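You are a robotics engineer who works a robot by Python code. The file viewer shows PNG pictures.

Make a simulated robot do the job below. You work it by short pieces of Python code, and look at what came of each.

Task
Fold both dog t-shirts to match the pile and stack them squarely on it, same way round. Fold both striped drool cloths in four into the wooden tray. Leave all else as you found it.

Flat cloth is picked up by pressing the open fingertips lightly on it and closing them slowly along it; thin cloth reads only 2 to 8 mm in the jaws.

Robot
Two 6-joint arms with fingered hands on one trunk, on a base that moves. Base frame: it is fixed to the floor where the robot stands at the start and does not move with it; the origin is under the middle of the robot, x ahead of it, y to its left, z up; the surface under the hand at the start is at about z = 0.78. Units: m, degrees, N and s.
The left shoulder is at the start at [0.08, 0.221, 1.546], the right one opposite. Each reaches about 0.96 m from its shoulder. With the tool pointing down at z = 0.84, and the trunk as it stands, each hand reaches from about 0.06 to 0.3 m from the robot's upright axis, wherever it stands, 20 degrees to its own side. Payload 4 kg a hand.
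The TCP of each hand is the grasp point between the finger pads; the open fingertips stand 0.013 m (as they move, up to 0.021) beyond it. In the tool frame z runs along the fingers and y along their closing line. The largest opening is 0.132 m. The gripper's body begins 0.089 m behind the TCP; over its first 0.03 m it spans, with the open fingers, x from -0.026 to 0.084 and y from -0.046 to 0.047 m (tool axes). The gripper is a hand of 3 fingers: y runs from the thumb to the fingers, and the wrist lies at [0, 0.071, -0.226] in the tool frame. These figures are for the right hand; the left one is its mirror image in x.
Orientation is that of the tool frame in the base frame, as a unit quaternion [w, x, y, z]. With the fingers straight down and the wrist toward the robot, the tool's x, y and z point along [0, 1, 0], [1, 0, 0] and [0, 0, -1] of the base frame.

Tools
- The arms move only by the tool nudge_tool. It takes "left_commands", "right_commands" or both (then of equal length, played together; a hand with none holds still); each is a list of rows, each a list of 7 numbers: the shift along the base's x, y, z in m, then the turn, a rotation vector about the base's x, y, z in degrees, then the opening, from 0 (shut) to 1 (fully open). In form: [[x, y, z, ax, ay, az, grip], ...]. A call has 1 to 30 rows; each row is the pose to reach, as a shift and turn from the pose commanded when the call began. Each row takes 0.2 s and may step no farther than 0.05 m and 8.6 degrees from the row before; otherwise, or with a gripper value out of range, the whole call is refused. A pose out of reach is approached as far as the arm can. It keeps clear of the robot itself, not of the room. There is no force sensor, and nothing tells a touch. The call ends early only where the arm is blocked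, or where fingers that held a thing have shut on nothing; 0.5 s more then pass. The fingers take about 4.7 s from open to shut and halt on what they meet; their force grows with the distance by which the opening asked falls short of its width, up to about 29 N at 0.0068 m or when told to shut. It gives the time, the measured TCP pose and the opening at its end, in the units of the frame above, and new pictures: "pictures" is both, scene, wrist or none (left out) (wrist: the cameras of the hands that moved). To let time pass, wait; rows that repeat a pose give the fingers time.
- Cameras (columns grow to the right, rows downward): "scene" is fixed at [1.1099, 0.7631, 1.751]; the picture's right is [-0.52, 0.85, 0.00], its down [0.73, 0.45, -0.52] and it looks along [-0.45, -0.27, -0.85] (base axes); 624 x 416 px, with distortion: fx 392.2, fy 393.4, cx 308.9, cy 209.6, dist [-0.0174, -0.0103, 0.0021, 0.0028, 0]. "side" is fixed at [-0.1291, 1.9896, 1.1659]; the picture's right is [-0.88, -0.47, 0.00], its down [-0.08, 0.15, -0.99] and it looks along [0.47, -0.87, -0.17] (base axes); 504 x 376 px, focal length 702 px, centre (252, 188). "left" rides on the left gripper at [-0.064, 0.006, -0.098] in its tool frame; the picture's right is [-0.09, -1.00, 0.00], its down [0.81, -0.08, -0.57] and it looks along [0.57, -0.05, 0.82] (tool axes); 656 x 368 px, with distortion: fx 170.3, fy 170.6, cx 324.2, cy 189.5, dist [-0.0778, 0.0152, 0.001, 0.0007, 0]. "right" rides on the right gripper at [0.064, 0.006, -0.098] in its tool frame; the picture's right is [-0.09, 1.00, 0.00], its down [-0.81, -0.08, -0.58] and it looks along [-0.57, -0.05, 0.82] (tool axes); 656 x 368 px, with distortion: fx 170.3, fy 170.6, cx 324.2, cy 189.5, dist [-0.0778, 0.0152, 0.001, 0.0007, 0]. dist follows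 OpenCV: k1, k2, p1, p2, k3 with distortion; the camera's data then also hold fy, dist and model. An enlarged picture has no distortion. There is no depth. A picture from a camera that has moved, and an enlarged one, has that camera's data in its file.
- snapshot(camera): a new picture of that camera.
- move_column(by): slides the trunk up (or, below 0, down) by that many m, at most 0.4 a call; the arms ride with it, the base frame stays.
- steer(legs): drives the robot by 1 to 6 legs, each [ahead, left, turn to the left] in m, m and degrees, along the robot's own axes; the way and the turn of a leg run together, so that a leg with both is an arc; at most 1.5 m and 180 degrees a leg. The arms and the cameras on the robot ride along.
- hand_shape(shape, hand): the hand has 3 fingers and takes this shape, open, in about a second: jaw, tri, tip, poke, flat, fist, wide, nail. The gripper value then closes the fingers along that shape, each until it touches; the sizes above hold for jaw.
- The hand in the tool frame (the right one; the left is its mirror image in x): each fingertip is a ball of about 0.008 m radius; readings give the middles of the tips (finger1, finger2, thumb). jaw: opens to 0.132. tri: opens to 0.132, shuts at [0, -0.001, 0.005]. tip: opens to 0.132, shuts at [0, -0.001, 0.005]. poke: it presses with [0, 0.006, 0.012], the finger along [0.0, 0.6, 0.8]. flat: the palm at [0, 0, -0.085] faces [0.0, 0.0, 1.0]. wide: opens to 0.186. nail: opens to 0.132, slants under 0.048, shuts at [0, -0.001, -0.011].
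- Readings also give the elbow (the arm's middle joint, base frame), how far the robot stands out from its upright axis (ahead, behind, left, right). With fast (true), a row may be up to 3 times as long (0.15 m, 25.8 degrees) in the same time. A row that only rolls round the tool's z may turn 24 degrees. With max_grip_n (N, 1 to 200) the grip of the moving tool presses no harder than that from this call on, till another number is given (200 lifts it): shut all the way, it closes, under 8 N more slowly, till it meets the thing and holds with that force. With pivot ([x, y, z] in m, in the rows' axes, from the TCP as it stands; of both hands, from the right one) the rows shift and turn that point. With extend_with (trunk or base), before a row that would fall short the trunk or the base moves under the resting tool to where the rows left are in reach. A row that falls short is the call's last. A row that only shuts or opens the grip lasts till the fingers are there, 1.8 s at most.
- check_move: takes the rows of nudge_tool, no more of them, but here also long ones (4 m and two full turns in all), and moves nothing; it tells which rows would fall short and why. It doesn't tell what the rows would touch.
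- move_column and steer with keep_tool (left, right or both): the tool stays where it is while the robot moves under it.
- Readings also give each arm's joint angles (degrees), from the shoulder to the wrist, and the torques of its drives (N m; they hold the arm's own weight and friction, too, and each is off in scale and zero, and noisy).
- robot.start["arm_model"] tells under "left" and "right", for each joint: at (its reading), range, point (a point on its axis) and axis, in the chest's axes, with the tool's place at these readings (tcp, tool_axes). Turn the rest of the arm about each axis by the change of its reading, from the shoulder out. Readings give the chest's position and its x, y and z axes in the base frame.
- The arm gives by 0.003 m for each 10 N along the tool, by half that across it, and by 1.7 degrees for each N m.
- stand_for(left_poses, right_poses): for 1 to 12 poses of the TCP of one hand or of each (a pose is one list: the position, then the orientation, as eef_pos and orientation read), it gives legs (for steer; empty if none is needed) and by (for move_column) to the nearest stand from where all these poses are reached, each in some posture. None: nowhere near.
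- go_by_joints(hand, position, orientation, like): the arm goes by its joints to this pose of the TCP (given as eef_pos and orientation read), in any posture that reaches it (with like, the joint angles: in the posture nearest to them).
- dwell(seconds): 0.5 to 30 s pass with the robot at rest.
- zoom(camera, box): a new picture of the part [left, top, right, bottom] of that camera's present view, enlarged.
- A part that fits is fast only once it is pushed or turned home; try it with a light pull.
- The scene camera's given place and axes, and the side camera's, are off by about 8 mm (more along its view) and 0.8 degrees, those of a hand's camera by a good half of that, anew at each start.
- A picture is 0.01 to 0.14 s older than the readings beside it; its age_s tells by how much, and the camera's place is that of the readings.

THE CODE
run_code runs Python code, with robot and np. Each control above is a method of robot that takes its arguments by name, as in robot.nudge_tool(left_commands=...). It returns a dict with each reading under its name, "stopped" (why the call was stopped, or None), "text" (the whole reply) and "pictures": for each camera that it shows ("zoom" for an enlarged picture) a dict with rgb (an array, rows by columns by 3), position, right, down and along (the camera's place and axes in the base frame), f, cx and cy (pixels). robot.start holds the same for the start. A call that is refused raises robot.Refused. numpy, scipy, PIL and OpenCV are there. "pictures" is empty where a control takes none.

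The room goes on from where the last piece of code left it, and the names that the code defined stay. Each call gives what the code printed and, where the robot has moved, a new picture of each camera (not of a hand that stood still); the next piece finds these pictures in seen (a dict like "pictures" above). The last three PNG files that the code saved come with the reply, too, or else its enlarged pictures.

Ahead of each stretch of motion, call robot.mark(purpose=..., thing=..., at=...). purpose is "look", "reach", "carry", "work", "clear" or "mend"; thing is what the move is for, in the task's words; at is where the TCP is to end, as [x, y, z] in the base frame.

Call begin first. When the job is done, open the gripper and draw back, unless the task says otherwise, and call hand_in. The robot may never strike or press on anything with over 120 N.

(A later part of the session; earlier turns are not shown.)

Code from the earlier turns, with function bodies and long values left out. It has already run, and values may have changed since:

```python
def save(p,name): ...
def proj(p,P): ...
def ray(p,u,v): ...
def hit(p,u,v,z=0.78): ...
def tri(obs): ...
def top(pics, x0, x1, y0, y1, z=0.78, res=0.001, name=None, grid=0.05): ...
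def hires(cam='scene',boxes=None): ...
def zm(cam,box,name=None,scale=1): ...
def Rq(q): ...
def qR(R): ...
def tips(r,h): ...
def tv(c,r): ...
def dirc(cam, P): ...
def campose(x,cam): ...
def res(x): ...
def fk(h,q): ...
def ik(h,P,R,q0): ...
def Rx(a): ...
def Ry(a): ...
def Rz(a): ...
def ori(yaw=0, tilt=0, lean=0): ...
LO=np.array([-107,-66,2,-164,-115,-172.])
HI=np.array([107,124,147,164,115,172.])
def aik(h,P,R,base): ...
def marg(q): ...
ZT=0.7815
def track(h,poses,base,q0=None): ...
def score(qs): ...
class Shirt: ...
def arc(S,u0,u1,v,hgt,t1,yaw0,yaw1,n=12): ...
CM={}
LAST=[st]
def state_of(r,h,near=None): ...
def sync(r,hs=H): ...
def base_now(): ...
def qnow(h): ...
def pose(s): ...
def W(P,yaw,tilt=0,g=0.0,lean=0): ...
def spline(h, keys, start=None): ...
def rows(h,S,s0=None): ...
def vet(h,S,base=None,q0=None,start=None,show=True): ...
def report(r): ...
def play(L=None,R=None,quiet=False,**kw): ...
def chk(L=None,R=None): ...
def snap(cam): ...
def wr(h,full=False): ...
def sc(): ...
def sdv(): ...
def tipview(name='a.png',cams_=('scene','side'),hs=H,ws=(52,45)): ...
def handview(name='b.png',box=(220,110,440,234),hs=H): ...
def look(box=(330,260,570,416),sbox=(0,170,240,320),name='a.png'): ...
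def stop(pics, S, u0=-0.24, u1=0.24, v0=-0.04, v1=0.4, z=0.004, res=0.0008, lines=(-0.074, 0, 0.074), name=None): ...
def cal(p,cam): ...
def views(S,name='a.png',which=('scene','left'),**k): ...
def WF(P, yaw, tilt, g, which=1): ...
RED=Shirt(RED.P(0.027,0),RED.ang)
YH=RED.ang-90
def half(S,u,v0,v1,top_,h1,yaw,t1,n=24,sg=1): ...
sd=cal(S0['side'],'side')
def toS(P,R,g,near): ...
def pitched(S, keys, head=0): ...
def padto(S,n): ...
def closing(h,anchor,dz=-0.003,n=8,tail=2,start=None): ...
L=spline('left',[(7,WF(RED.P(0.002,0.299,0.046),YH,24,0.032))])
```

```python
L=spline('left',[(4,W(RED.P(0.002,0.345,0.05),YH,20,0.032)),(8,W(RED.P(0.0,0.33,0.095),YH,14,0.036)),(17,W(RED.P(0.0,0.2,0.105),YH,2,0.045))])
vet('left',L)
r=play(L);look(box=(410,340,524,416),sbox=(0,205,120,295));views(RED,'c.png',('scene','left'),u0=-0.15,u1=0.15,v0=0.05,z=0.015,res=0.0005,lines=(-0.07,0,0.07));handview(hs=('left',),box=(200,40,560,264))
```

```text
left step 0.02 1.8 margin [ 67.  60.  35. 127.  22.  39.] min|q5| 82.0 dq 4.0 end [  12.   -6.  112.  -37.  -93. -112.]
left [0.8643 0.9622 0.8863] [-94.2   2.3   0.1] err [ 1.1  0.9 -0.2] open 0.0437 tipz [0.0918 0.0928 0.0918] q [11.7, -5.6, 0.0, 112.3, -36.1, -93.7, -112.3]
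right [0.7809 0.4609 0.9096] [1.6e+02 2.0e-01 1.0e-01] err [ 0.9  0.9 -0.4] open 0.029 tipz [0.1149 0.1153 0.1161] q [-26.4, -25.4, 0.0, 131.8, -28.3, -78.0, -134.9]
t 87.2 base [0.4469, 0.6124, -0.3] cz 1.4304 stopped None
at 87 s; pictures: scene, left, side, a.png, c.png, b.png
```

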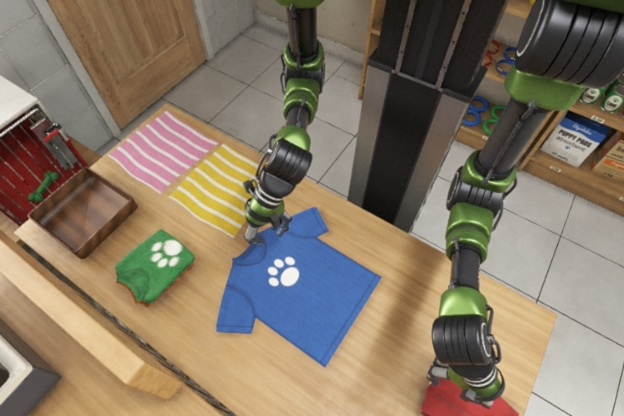

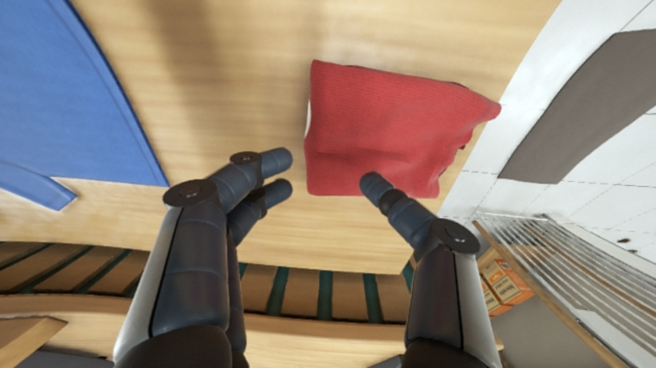

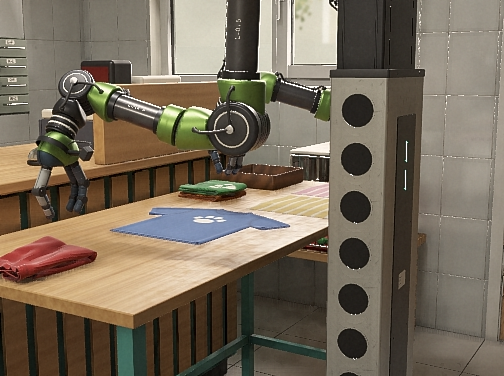

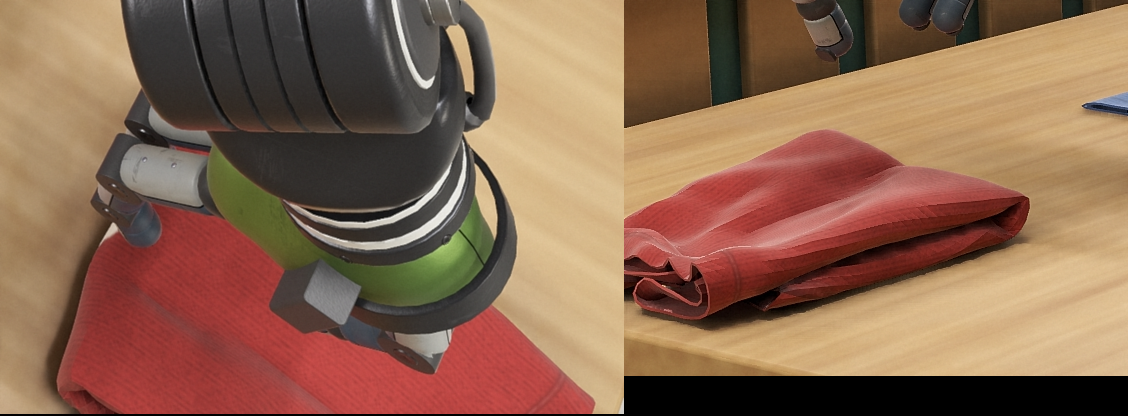

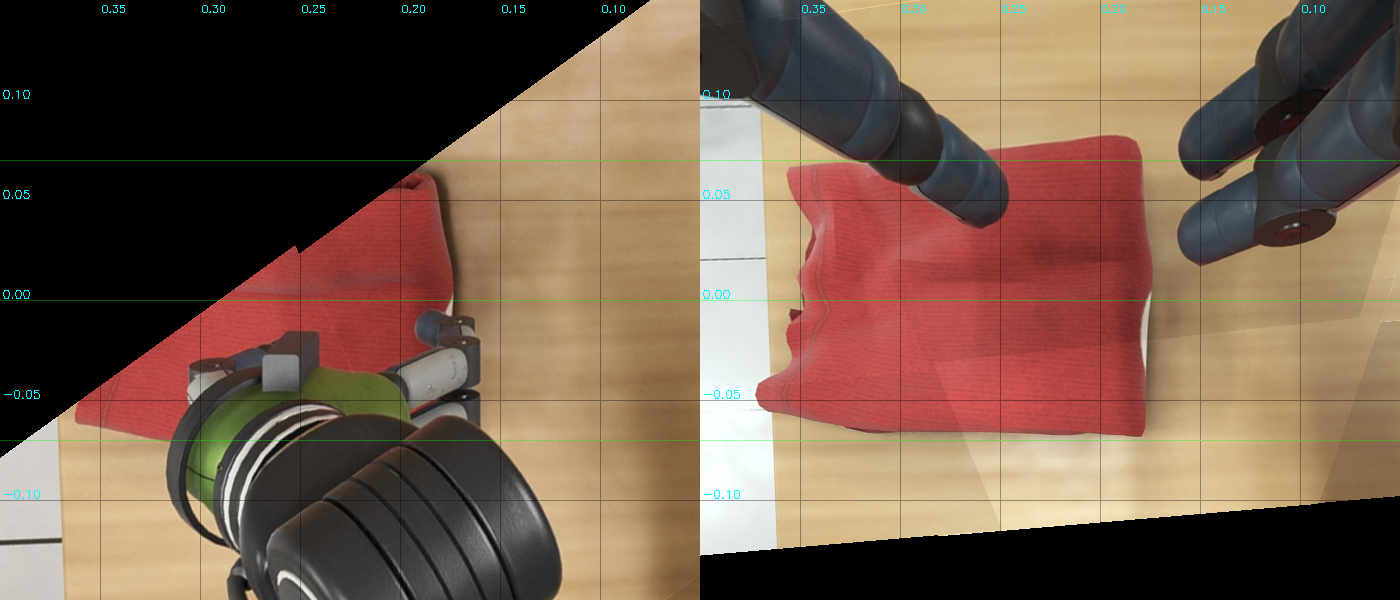

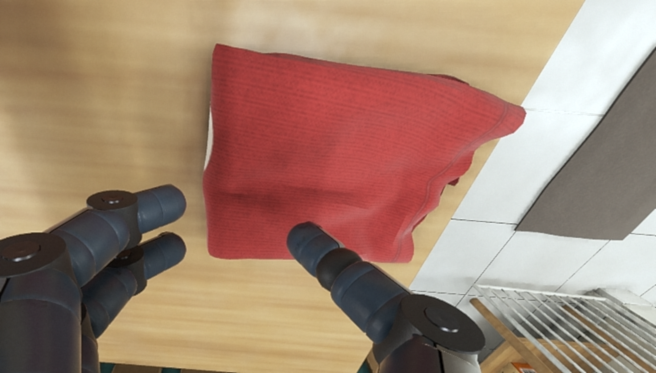

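```python
robot.mark(purpose='reach',thing='folded red dog t-shirt, fold edge',at=RED.P(0.0,0.215,0.012).tolist())
L=spline('left',[(5,WF(RED.P(0.0,0.162,0.05),YH,-6,0.04)),(11,WF(RED.P(0.0,0.162,0.008),YH,-7,0.04))])
Cc=closing('left',1,dz=-0.004,n=9,tail=3,start=L[-1])
vet('left',np.vstack([L,Cc]))
r=play(L);handview('c.png',hs=('left',),box=(200,80,500,250))
r=play(Cc,max_grip_n=15);print(r['left_fingertips'],RED.uv(CM['left']))
look(box=(410,340,524,416),sbox=(0,205,120,295));handview(hs=('left',),box=(200,80,500,250))
```

```text
left step 0.013 2.3 margin [ 95.  58.  35. 117.  22.  60.] min|q5| 80.0 dq 3.0 end [  9.  -7.  96. -47. -80. -98.]
left [0.8631 0.9511 0.7987] [-94.4  -7.    0.1] err [0.7 0.  0.8] open 0.0403 tipz [-0.0002  0.0006  0.0088] q [3.8, -7.6, 0.0, 97.3, -46.7, -84.0, -95.1]
right [0.7808 0.4607 0.9097] [1.6e+02 2.0e-01 1.0e-01] err [ 0.8  0.7 -0.3] open 0.029 tipz [0.115  0.1154 0.1162] q [-26.4, -25.4, 0.0, 131.8, -28.3, -78.0, -134.9]
t 89.8 base [0.4469, 0.6124, -0.3] cz 1.4305 stopped None
left [0.8658 0.9778 0.7965] [-94.4  -6.9   0.2] err [ 1.3 -0.7  2.6] open 0.0147 tipz [0.0009 0.0032 0.0071] q [8.4, -6.7, 0.0, 96.1, -46.3, -80.3, -98.1]
right [0.7805 0.4603 0.9097] [1.6e+02 2.0e-01 1.0e-01] err [ 0.5  0.3 -0.3] open 0.029 tipz [0.115  0.1154 0.1162] q [-26.4, -25.4, 0.0, 131.8, -28.3, -78.0, -134.9]
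t 92.2 base [0.4469, 0.6124, -0.3] cz 1.4304 stopped None
[[-0.0123, 0.0126, 0.0046], [0.0123, 0.0107, 0.0026], [-0.0004, -0.0091, 0.001]] [-6.88790789e-17  2.17178219e-01]
at 92 s; pictures: scene, left, side, c.png, a.png, b.png
```

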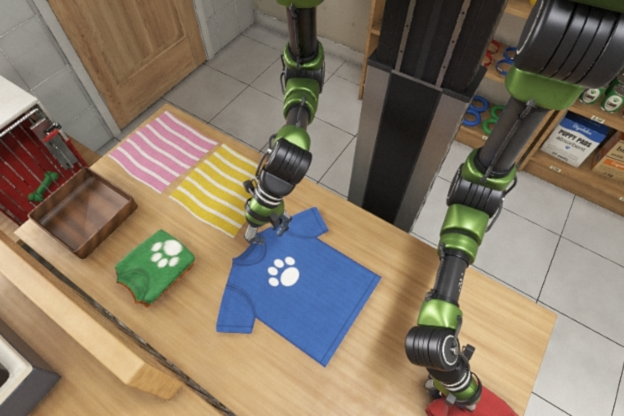

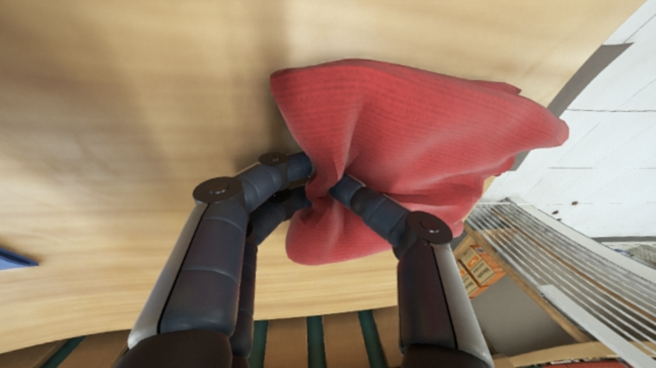

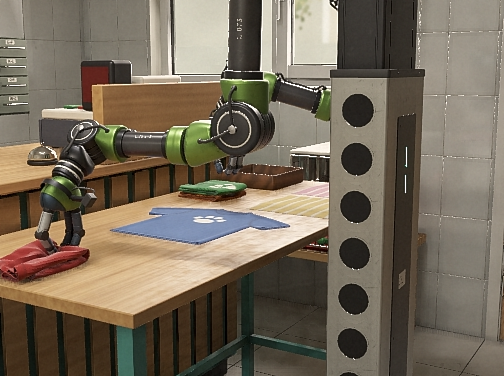

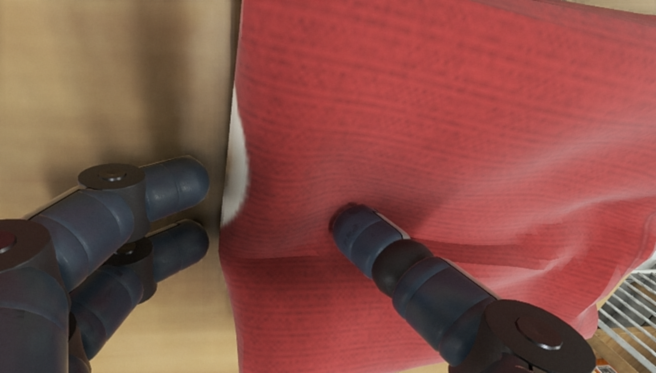

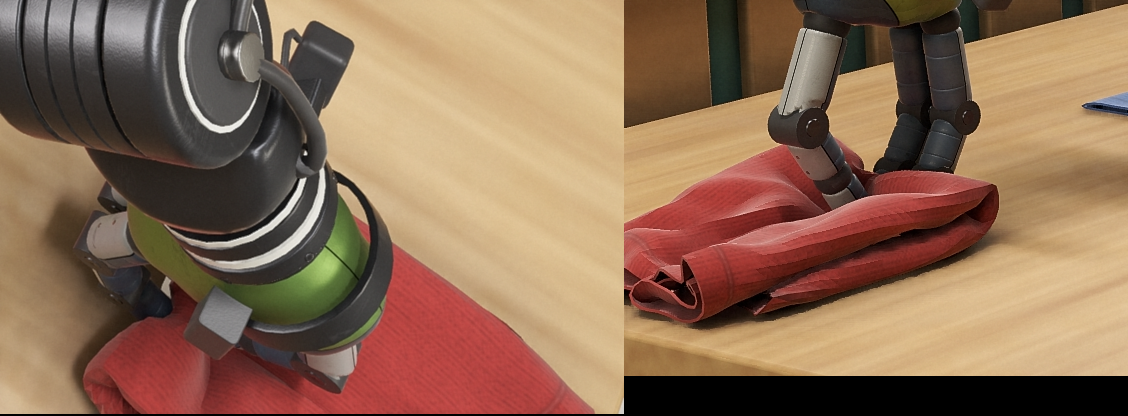

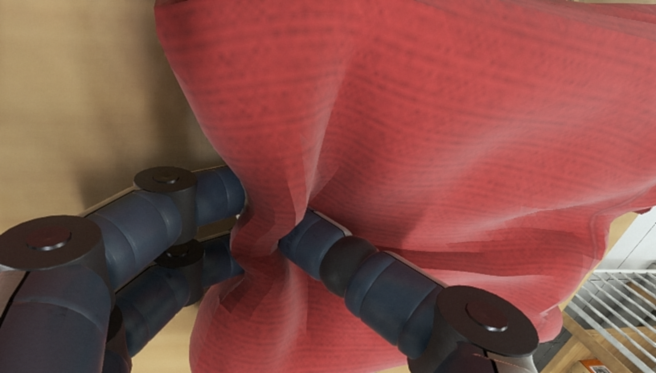

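```python
robot.mark(purpose='carry',thing='folded red dog t-shirt to the pile',at=[0.915,0.224,0.85])
L=spline('left',[(6,W(RED.P(0.0,0.235,0.085),YH,0)),(13,W(RED.P(0.0,0.275,0.17),YH,10)),(18,W(RED.P(0.0,0.26,0.235),YH+8,18))])
vet('left',L)
r=play(L);look(box=(400,280,604,416),sbox=(0,130,200,290));handview(hs=('left',),box=(150,40,550,264))
```

```text
left step 0.018 3.1 margin [ 77.  59.  28. 117.  -2.  41.] min|q5| 80.0 dq 4.0 end [  30.    9.  119.  -22. -117. -128.]
left [0.869  1.0248 1.0094] [-87.2  17.3   0.2] err [ 1.2  3.6 -7.1] open 0.0122 tipz [0.2197 0.2195 0.2162] q [29.4, 9.3, 0.0, 118.6, -22.4, -115.4, -128.2]
right [0.7809 0.4612 0.9097] [1.6e+02 2.0e-01 1.0e-01] err [ 0.9  1.2 -0.3] open 0.029 tipz [0.115  0.1154 0.1162] q [-26.5, -25.5, 0.0, 131.9, -28.4, -78.0, -134.9]
t 96.4 base [0.4469, 0.6124, -0.3] cz 1.4304 stopped None
at 98 s; pictures: scene, left, side, a.png, b.png
```

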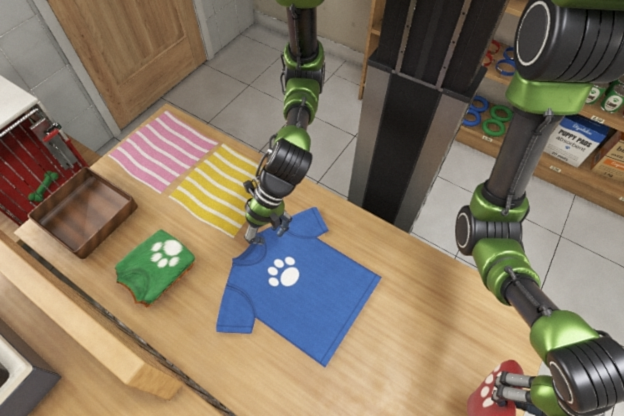

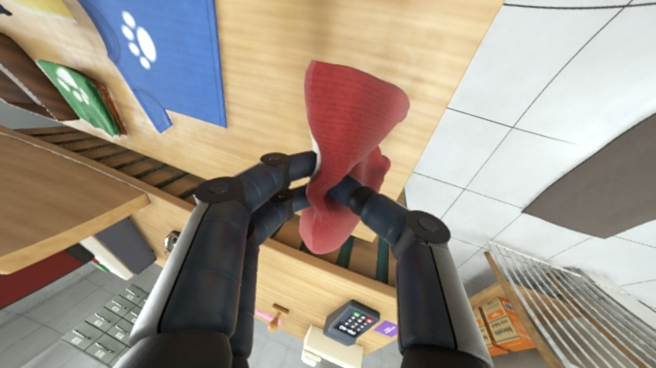

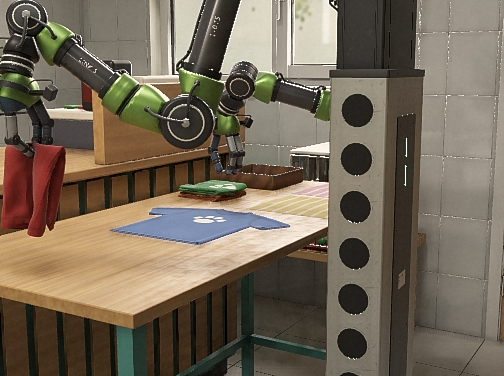

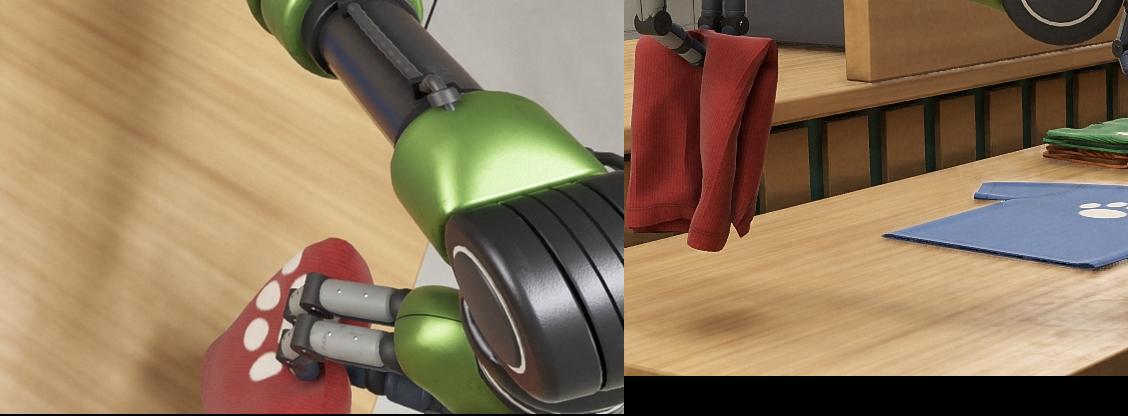

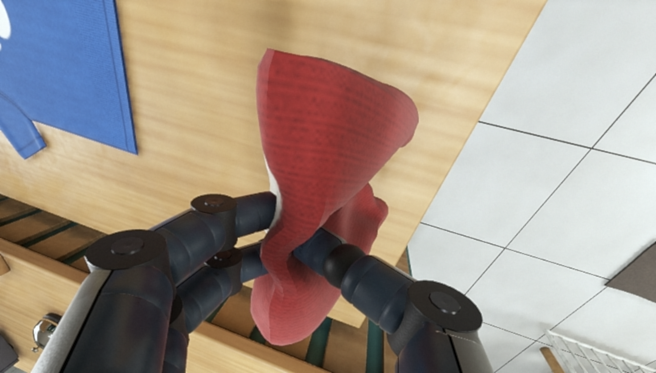

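```python
sync(LAST[0],['left'])
PILE=Shirt((0.887,0.229),-97.3);YP=-7.3;HP=0.037
def laypath(dzs=0.0,u=0.0,vend=0.18):
    return [(PILE.P(u,vend-dx,HP+dzs+dz),t) for dx,dz,t in [(0,0.175,33),(0.01,0.152,35),(0.05,0.128,40),(0.085,0.092,46),(0.12,0.055,52),(0.157,0.02,56)]]
for b in [(bx,by,0,cz) for bx in (0.3,0.37,0.44) for by in (0.24,0.34) for cz in (1.43,1.5,1.56)]:
    q=track('left',[(P,ori(YP,t)) for P,t in laypath()],b);print(b,None if q is None else (np.minimum(q-LO,HI-q).min(0).round(),q[:,2].min().round()))
```

```text
(0.3, 0.24, 0, 1.43) (array([ 78.,  70.,  37., 158.,  15., 149.]), np.float64(39.0))
(0.3, 0.24, 0, 1.5) None
(0.3, 0.24, 0, 1.56) None
(0.3, 0.34, 0, 1.43) None
(0.3, 0.34, 0, 1.5) None
(0.3, 0.34, 0, 1.56) None
(0.37, 0.24, 0, 1.43) (array([ 73.,  66.,  56., 157.,   2., 144.]), np.float64(67.0))
(0.37, 0.24, 0, 1.5) (array([ 73.,  68.,  55., 156.,  13., 142.]), np.float64(57.0))
(0.37, 0.24, 0, 1.56) (array([ 73.,  72.,  42., 155.,  25., 140.]), np.float64(44.0))
(0.37, 0.34, 0, 1.43) (array([ 62.,  75.,  47., 154.,  11., 133.]), np.float64(49.0))
(0.37, 0.34, 0, 1.5) (array([ 62.,  73.,  31., 153.,  25., 130.]), np.float64(33.0))
(0.37, 0.34, 0, 1.56) None
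(0.44, 0.24, 0, 1.43) (array([ 66.,  57.,  46., 155.,  -5., 137.]), np.float64(85.0))
(0.44, 0.24, 0, 1.5) (array([ 66.,  59.,  58., 154.,   5., 135.]), np.float64(77.0))
(0.44, 0.24, 0, 1.56) (array([ 66.,  63.,  65., 153.,  15., 133.]), np.float64(67.0))
(0.44, 0.34, 0, 1.43) (array([ 55.,  69.,  58., 153.,   1., 126.]), np.float64(71.0))
(0.44, 0.34, 0, 1.5) (array([ 55.,  71.,  59., 152.,  12., 123.]), np.float64(61.0))
(0.44, 0.34, 0, 1.56) (array([ 55.,  76.,  47., 150.,  23., 120.]), np.float64(49.0))
at 98 s; pictures: none, as the robot has not moved
```

```python
r=robot.move_column(by=0.10);sync(r)
L=spline('left',[(10,W([0.95,0.83,1.07],-50,30)),(22,W([1.04,0.568,1.03],YP,35))])
qs=vet('left',L);chk(L)
assert score(qs)>2
play(L)
r=robot.steer(legs=[[-0.065,-0.352,0]]);sync(r);report(r)
look(box=(60,170,270,310),sbox=(130,70,300,220));handview(hs=('left',),box=(150,40,550,264))
```

```text
left step 0.031 5.2 margin [ 77.  72.  29. 142. -10.  43.] min|q5| 111.0 dq 10.0 end [ -30.   21.   85.    2. -111.   23.]
left hand would fall short: row 2, 3, 4, 5, 6, 7, 8, 9, 10, 11, 12, 13, 14, 15, 16, 17, 18, 19, 20, 21, 22 (row 2: joint 5 at its end (1 is at the shoulder); short by 0.011 m and 2.0 degrees; another posture of the arm reaches the last pose; with extend_with the robot looks for a place from which the rows are in reach)
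left fingertips at the last pose, as now bent (base frame): [[1.05, 0.554, 1.034], [1.05, 0.579, 1.033], [1.033, 0.569, 1.024]]
Traceback (most recent call last):
  File "code44", line 5, in <module>
    assert score(qs)>2
           ^^^^^^^^^^^
AssertionError
at 101 s; pictures: scene, right, left, side
```

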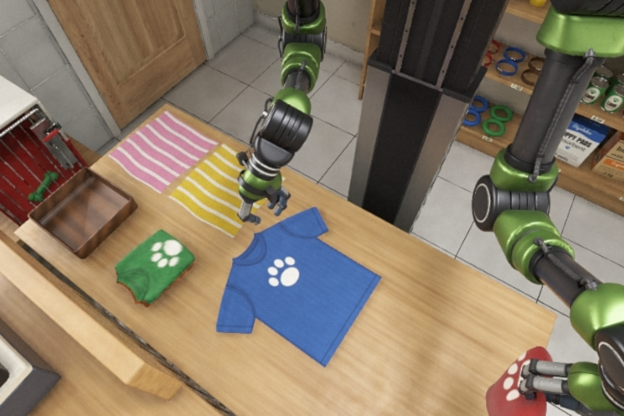

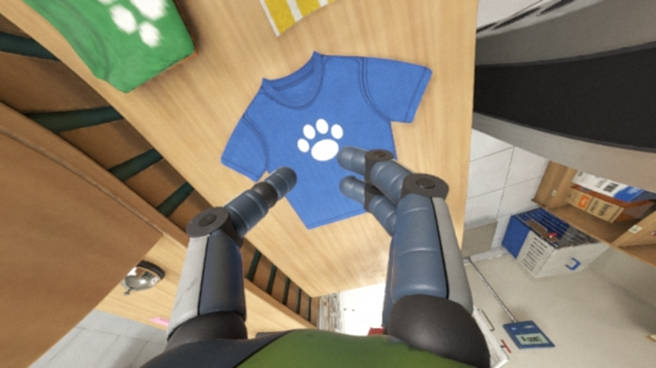

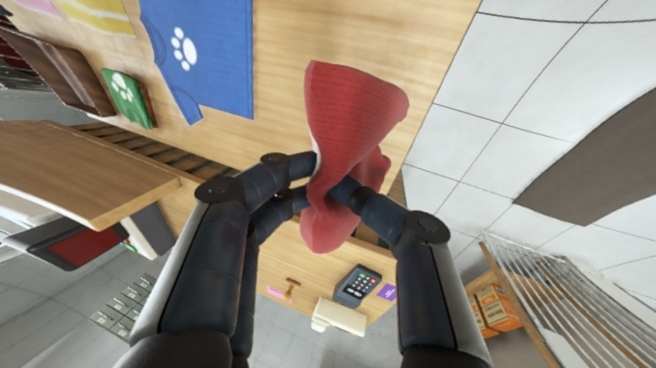

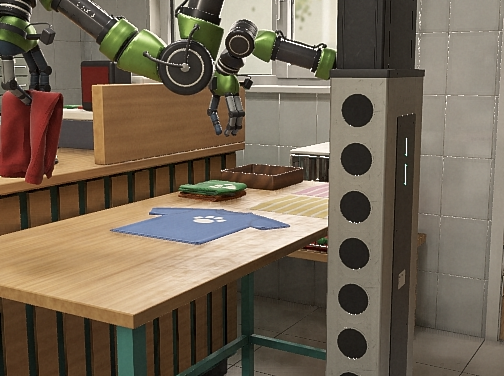

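```python
L=spline('left',[(5,W([0.925,0.99,1.045],-80,21)),(14,W([1.01,0.80,1.0],-42,34)),(24,W([1.045,0.568,1.02],YP,36))])
qs=vet('left',L);print(qs[:,4].round());chk(L)
assert score(qs[2:])>1
play(L)
r=robot.steer(legs=[[-0.065,-0.352,0]]);sync(r);report(r)
look(box=(60,170,270,310),sbox=(130,70,300,220));handview(hs=('left',),box=(150,40,550,264))
```

```text
left step 0.031 5.2 margin [ 77.  74.  29. 142.   0.  43.] min|q5| 108.0 dq 9.0 end [ -30.   21.   84.    2. -108.   23.]
[-115. -114. -113. -111. -110. -109. -110. -110. -111. -111. -111. -111.
 -111. -111. -111. -111. -111. -111. -111. -111. -110. -110. -109. -109.
 -108.]
every row is in reach
left fingertips at the last pose, as now bent (base frame): [[1.055, 0.554, 1.024], [1.055, 0.579, 1.023], [1.038, 0.569, 1.014]]
left [1.0447 0.5679 1.0202] [-7.4 35.8  0.2] err [-0.3 -0.1  0.2] open 0.0118 tipz [0.2338 0.2332 0.225 ] q [-29.8, 21.3, 0.0, 83.6, 1.5, -108.7, 23.0]
right [0.7813 0.4603 1.0095] [1.6e+02 2.0e-01 1.0e-01] err [-0.3 -1.1  0.4] open 0.029 tipz [0.2148 0.2152 0.216 ] q [-26.6, -25.5, 0.0, 132.0, -28.4, -78.1, -134.9]
t 109.7 base [0.4469, 0.6124, -0.3] cz 1.53 stopped None
left [0.9792 0.2171 1.0205] [-7.3 35.7  0.2] err [0. 0. 0.] open 0.0118 tipz [0.234  0.2335 0.2253] q [-29.8, 21.3, 0.0, 83.6, 1.5, -108.8, 23.1]
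right [0.7155 0.1095 1.0096] [160.    0.2   0. ] err [0. 0. 0.] open 0.029 tipz [0.2149 0.2153 0.2161] q [-26.6, -25.5, 0.0, 132.0, -28.4, -78.1, -134.9]
t 112.8 base [0.3752, 0.2629, -0.1] cz 1.53 stopped None
at 114 s; pictures: scene, right, left, side, a.png, b.png
```

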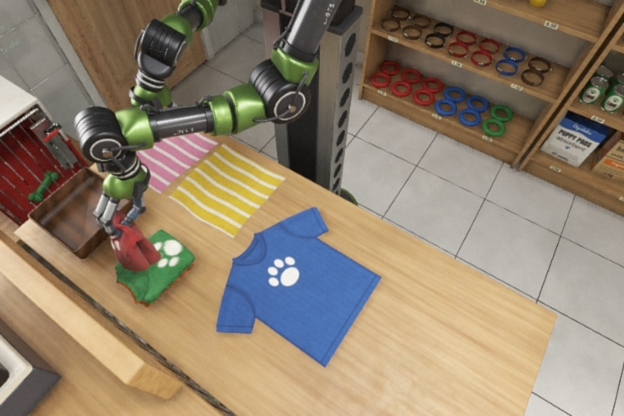

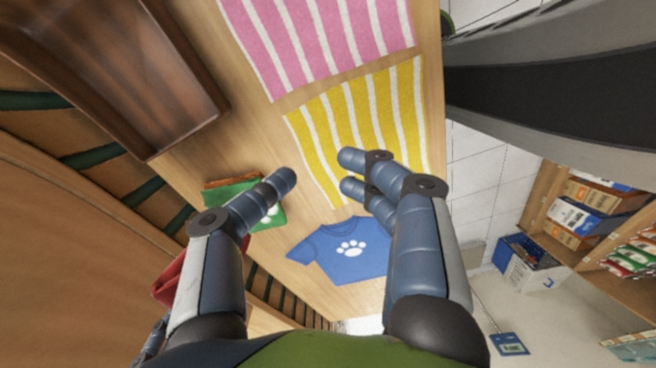

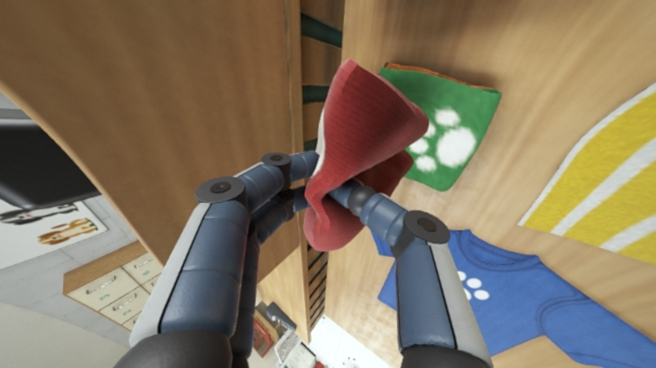

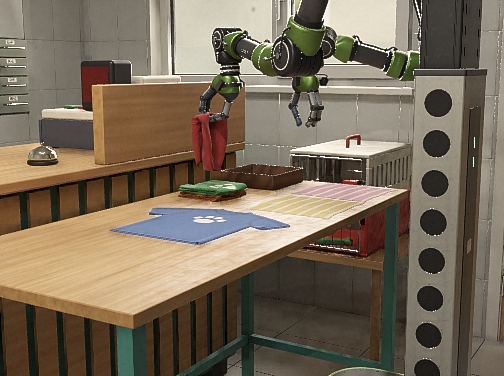

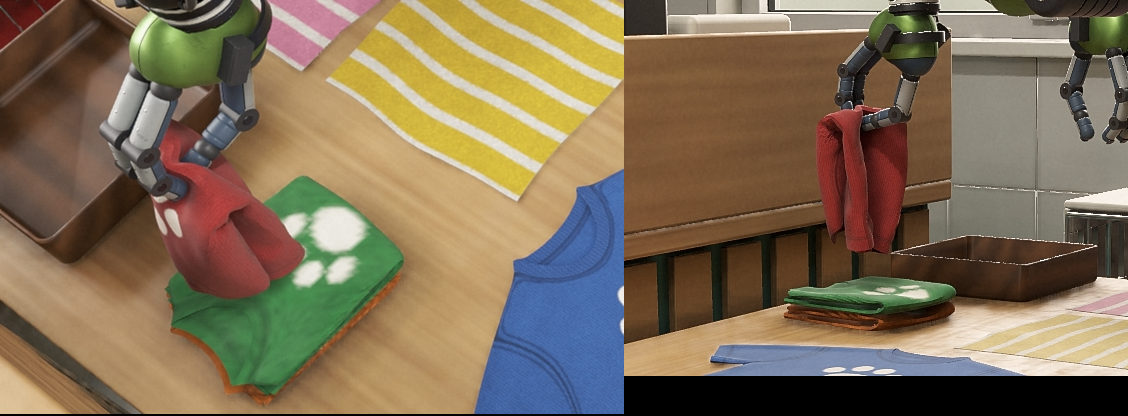

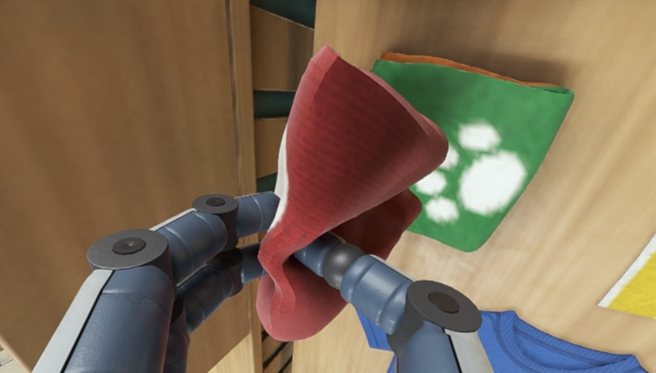

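```python
ps=cal(zm('side',[165,105,265,205],'a.png',2),'side')
pc=cal(zm('scene',[80,200,200,310],'b.png',2),'scene')
pl=cal(zm('left',[290,40,520,260],'c.png',2),'left')
```

```text
at 114 s; pictures: a.png, b.png, c.png
```

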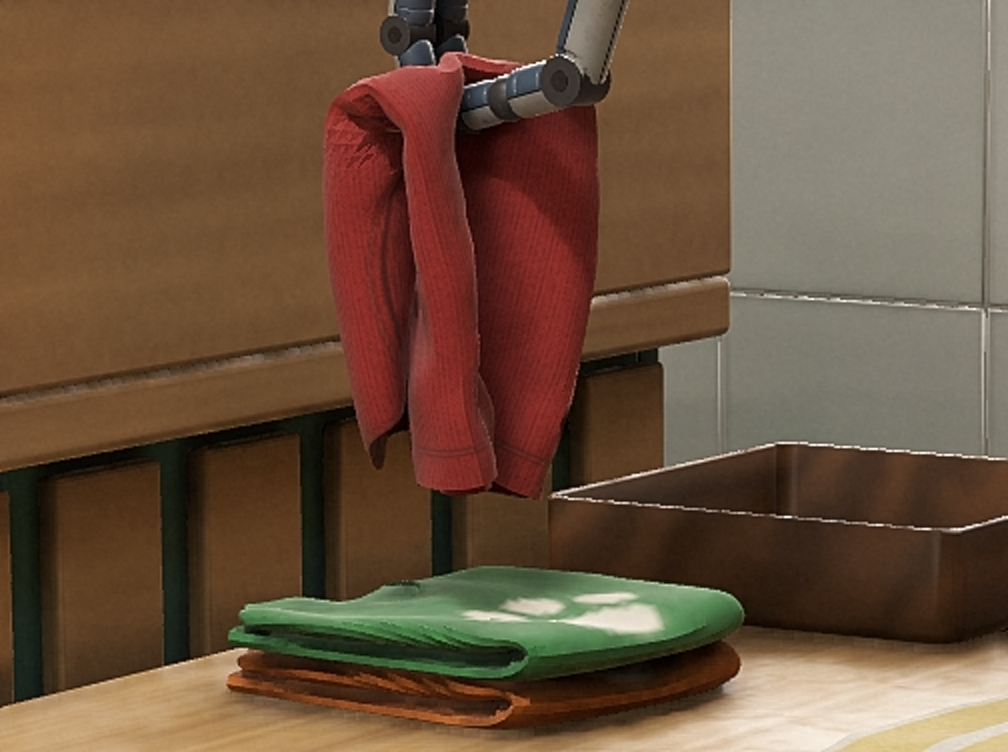

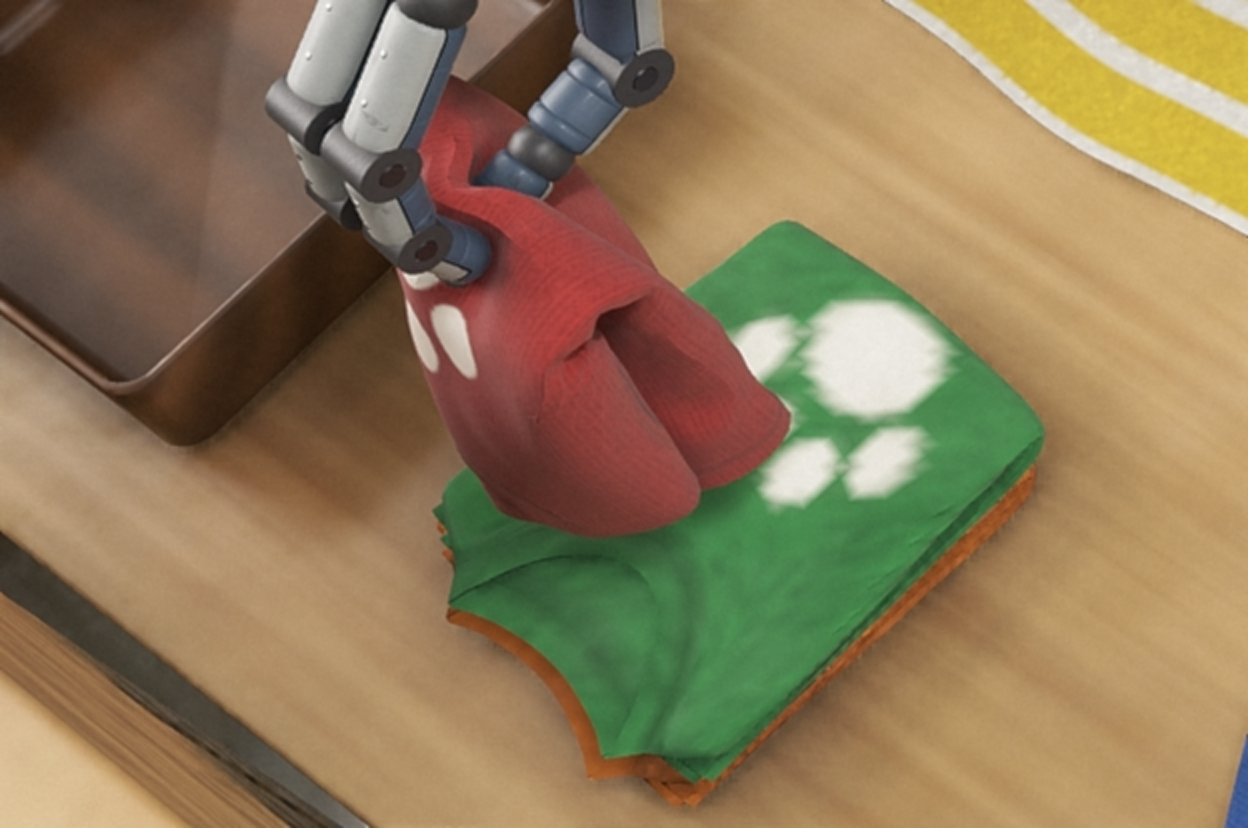

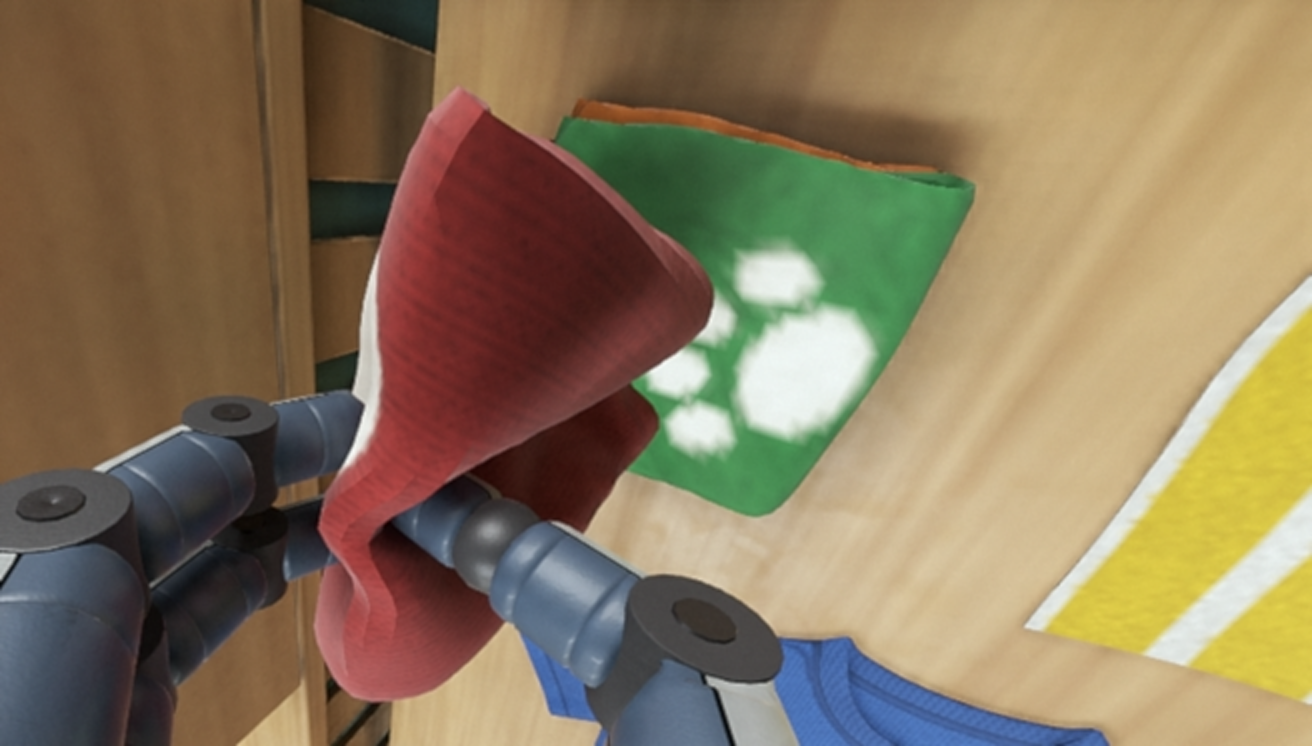

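```python
def T2(*obs):
    X,e=tri([(p,u/2,v/2) for p,u,v in obs]);return PILE.uv(X).round(3),round(X[2]-ZT,3),np.round(e,4)
print('tcp',PILE.uv(CM['left']),CM['left'][2]-ZT)
print('+y hem corner',T2((ps,494,488),(pc,790,418),(pl,657,415)))
print('-y hem corner',T2((ps,540,497),(pl,712,295)))
print('+y top corner',T2((ps,405,125),(pc,645,292)))
print('pad',T2((ps,615,617),(pc,877,358),(pl,805,372)))
print('pile corner -y near',PILE.uv(hit(pl,973/2,185/2,0.808)),'+y near',PILE.uv(hit(pl,765/2,515/2,0.812)),'-y far',PILE.uv(hit(pl,565/2,118/2,0.81)))
```

```text
tcp [8.81869538e-05 9.29647364e-02] 0.239
+y hem corner (array([-0.023,  0.06 ]), np.float64(0.085), array([0.0032, 0.0037, 0.0015]))
-y hem corner (array([0.021, 0.064]), np.float64(0.078), array([0.0049, 0.0049]))
+y top corner (array([-0.053,  0.076]), np.float64(0.231), array([0.0005, 0.0005]))
pad (array([-0.002,  0.019]), np.float64(0.037), array([0.0034, 0.0037, 0.0013]))
pile corner -y near [0.06604828 0.00144708] +y near [-0.07246839  0.00120312] -y far [0.07571522 0.149957  ]
at 114 s; pictures: none, as the robot has not moved
```

```python
def mintilt(P,b,h='left',yaw=YP):
    ok=[t for t in range(-20,60) if (lambda o:len(o) and marg(o[0])>1.5 and o[0][2]>20)(aik(h,P,ori(yaw,t),b)[0])]
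    return (ok[0] if ok else None)
pts=[PILE.P(0,0.185-dx,HP+dz) for dx,dz in [(0,0.175),(0.01,0.152),(0.05,0.128),(0.085,0.092),(0.12,0.055),(0.157,0.02)]]
for b in [(bx,by,0,cz) for bx in (0.42,0.45,0.475) for by in (0.2,0.263,0.33) for cz in (1.53,1.58)]:
    print(b,[mintilt(P,b) for P in pts])
print('here',mintilt(CM['left'][:3],base_now()),mintilt(CM['left'][:3]-[0,0,0.02],base_now()))
pl=snap('left')
print('partition: top edge',T2((pl,2*100,2*150),(ps,1,1)) if 0 else '')
for uv in [(92,85),(244,82),(244,142)]:
    d=ray(sd,*uv);print(uv,(sd['position']+d*(1.145-sd['position'][0])/d[0]).round(3))
```

```text
(0.42, 0.2, 0, 1.53) [7, 8, 2, -1, -2, -4]
(0.42, 0.2, 0, 1.58) [13, 14, 9, 7, 6, 6]
(0.42, 0.263, 0, 1.53) [13, 14, 8, 5, 3, 2]
(0.42, 0.263, 0, 1.58) [20, 21, 15, 13, 12, 12]
(0.42, 0.33, 0, 1.53) [21, 22, 16, 13, 11, 10]
(0.42, 0.33, 0, 1.58) [29, 30, 24, 22, 22, 22]
(0.45, 0.2, 0, 1.53) [24, 1, 19, -7, -8, -9]
(0.45, 0.2, 0, 1.58) [7, 8, 3, 1, 0, 0]
(0.45, 0.263, 0, 1.53) [7, 7, 1, -1, -3, -4]
(0.45, 0.263, 0, 1.58) [13, 14, 8, 7, 6, 6]
(0.45, 0.33, 0, 1.53) [15, 15, 9, 7, 5, 4]
(0.45, 0.33, 0, 1.58) [21, 23, 17, 16, 15, 16]
(0.475, 0.2, 0, 1.53) [27, 23, 22, 16, -13, -14]
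(0.475, 0.2, 0, 1.58) [2, 3, -2, -4, -4, -4]
(0.475, 0.263, 0, 1.53) [1, 2, -4, -6, -7, -8]
(0.475, 0.263, 0, 1.58) [7, 8, 3, 2, 2, 2]
(0.475, 0.33, 0, 1.53) [9, 10, 4, 2, 1, 0]
(0.475, 0.33, 0, 1.58) [16, 17, 12, 10, 10, 11]
here 29 24
partition: top edge 
(92, 85) [1.145 0.536 1.121]
(244, 82) [ 1.145 -0.294  1.114]
(244, 142) [ 1.145 -0.294  0.893]
at 114 s; pictures: none, as the robot has not moved
```

```python
for b in [(0.44,0.263,0,1.53),(0.46,0.263,0,1.53),(0.47,0.263,0,1.53),(0.47,0.263,0,1.55)]:
  for v in (0.175,0.185):
    P=PILE.P(0,v,HP+0.175);s=[]
    for t in range(36,-8,-4):
        o,D=aik('left',P,ori(YP,t),b);s.append((t,int(o[0][4]),int(o[0][2])) if len(o) else (t,None))
    print(b,v,s)
```

```text
(0.44, 0.263, 0, 1.53) 0.175 [(36, -101, 73), (32, -104, 69), (28, -107, 65), (24, -109, 61), (20, -111, 56), (16, -112, 49), (12, -112, 41), (8, -110, 30), (4, None), (0, None), (-4, None)]
(0.44, 0.263, 0, 1.53) 0.185 [(36, -100, 70), (32, -103, 67), (28, -106, 62), (24, -108, 58), (20, -109, 52), (16, -110, 45), (12, -109, 36), (8, -104, 16), (4, None), (0, None), (-4, None)]
(0.46, 0.263, 0, 1.53) 0.175 [(36, -103, 77), (32, -106, 74), (28, -109, 71), (24, -111, 67), (20, -113, 62), (16, -115, 56), (12, -116, 50), (8, -116, 42), (4, -114, 31), (0, None), (-4, None)]
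(0.46, 0.263, 0, 1.53) 0.185 [(36, -102, 75), (32, -105, 72), (28, -108, 68), (24, -110, 64), (20, -112, 59), (16, -113, 53), (12, -114, 46), (8, -113, 36), (4, -109, 19), (0, None), (-4, None)]
(0.47, 0.263, 0, 1.53) 0.175 [(36, -104, 79), (32, -107, 76), (28, -110, 73), (24, -112, 69), (20, -114, 65), (16, -116, 60), (12, -117, 54), (8, -118, 47), (4, -117, 38), (0, -113, 22), (-4, None)]
(0.47, 0.263, 0, 1.53) 0.185 [(36, -103, 77), (32, -106, 74), (28, -109, 70), (24, -111, 66), (20, -113, 62), (16, -115, 56), (12, -116, 50), (8, -116, 42), (4, -114, 31), (0, None), (-4, None)]
(0.47, 0.263, 0, 1.55) 0.175 [(36, -100, 76), (32, -103, 73), (28, -106, 70), (24, -109, 66), (20, -111, 61), (16, -113, 56), (12, -114, 49), (8, -114, 42), (4, -112, 30), (0, None), (-4, None)]
(0.47, 0.263, 0, 1.55) 0.185 [(36, -99, 74), (32, -103, 71), (28, -105, 67), (24, -108, 63), (20, -110, 58), (16, -111, 52), (12, -112, 45), (8, -111, 36), (4, -106, 17), (0, None), (-4, None)]
at 114 s; pictures: none, as the robot has not moved
```

```python
r=robot.steer(legs=[[0.078,0,0]]);sync(r);report(r)
L=spline('left',[(9,W(PILE.P(0,0.182,HP+0.178),YP,8))])
qs=vet('left',L);print(qs[:,4].round(),qs[:,2].round());chk(L)
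```

```text
left [1.0561 0.2181 1.0211] [-7.3 35.9  0.2] err [0. 0. 0.] open 0.0118 tipz [0.2347 0.2342 0.2259] q [-29.8, 21.3, 0.0, 83.6, 1.5, -108.7, 23.1]
right [0.7925 0.1105 1.0101] [1.6e+02 1.0e-01 1.0e-01] err [0. 0. 0.] open 0.029 tipz [0.2153 0.2157 0.2167] q [-26.6, -25.5, 0.0, 132.0, -28.4, -78.1, -134.9]
t 115.9 base [0.4572, 0.2628, -0.1] cz 1.53 stopped None
left step 0.005 4.6 margin [ 77.  78.  36. 153.  -2. 149.] min|q5| 109.0 dq 8.0 end [ -26.   46.   38.   11. -115.   21.]
[-109. -109. -111. -113. -115. -116. -117. -116. -115. -115.] [83. 82. 80. 76. 70. 63. 56. 48. 41. 38.]
left hand would fall short: row 6, 7, 8, 9 (row 6: joint 5 at its end (1 is at the shoulder); short by 0.004 m and 6.0 degrees; another posture of the arm reaches the last pose; with extend_with the robot looks for a place from which the rows are in reach)
left fingertips at the last pose, as now bent (base frame): [[1.079, 0.193, 0.993], [1.08, 0.217, 0.994], [1.061, 0.207, 0.994]]
at 116 s; pictures: scene, right, left, side
```

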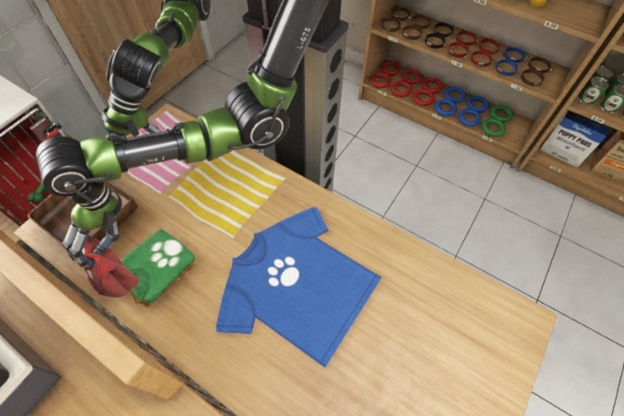

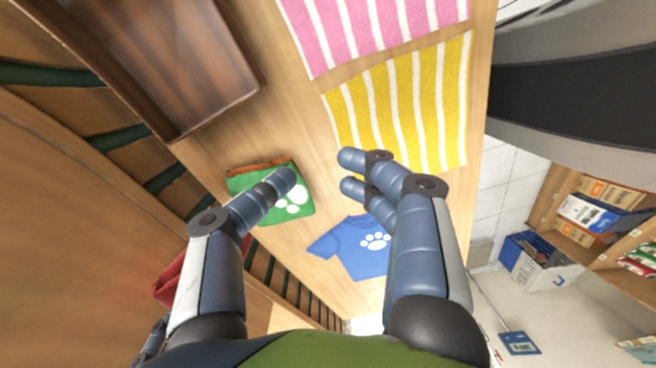

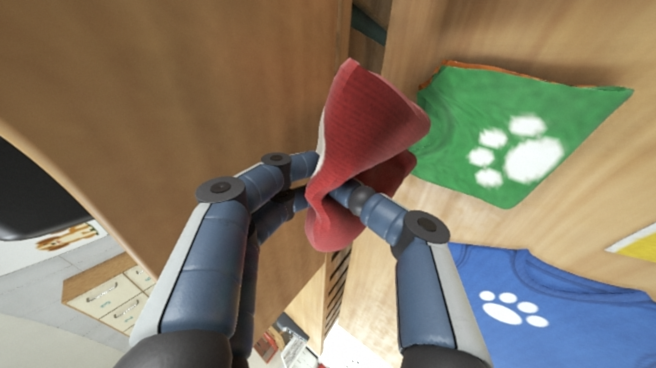

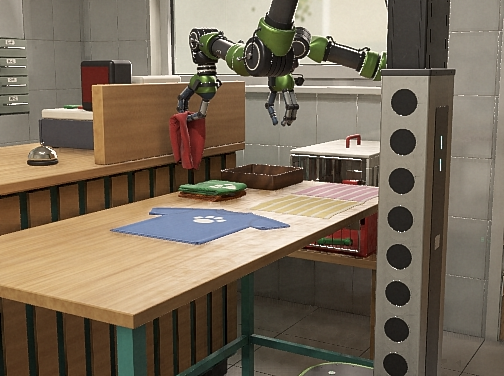

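```python
L=spline('left',[(4,W(PILE.P(0,0.188,0.212),YP,27)),(10,W(PILE.P(0,0.19,0.206),YP,8))])
qs=vet('left',L);print(qs[:,4].round(),qs[:,2].round())
t=robot.check_move(left_commands=rows('left',L))['text'];print(t)
assert 'every row' in t
play(L)
ps=cal(zm('side',[150,112,250,212],'a.png',2),'side')
pc=cal(zm('scene',[55,220,175,330],'b.png',2),'scene')
pl=cal(zm('left',[260,40,490,260],'c.png',2),'left')
```

```text
left step 0.012 4.2 margin [ 77.  74.  27. 153.   3. 149.] min|q5| 108.0 dq 8.0 end [ -26.   50.   29.   11. -110.   20.]
[-109. -108. -108. -108. -108. -110. -111. -112. -112. -111. -110.] [83. 81. 77. 71. 66. 62. 56. 49. 41. 33. 29.]
every row is in reach
left fingertips at the last pose, as now bent (base frame): [[1.087, 0.192, 0.984], [1.088, 0.216, 0.985], [1.069, 0.206, 0.985]]
left [1.0768 0.2046 0.9867] [-7.5  7.7 -0.1] err [ 1.3 -0.3 -0.8] open 0.0107 tipz [0.1946 0.1955 0.1943] q [-26.0, 49.7, 0.0, 30.7, 10.6, -110.8, 19.7]
right [0.7941 0.1103 1.0097] [1.6e+02 2.0e-01 1.0e-01] err [ 1.6 -0.2 -0.4] open 0.029 tipz [0.215  0.2154 0.2162] q [-26.7, -25.6, 0.0, 132.1, -28.5, -78.2, -134.8]
t 119.5 base [0.4574, 0.2628, -0.1] cz 1.53 stopped None
at 120 s; pictures: scene, left, side, a.png, b.png, c.png
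```

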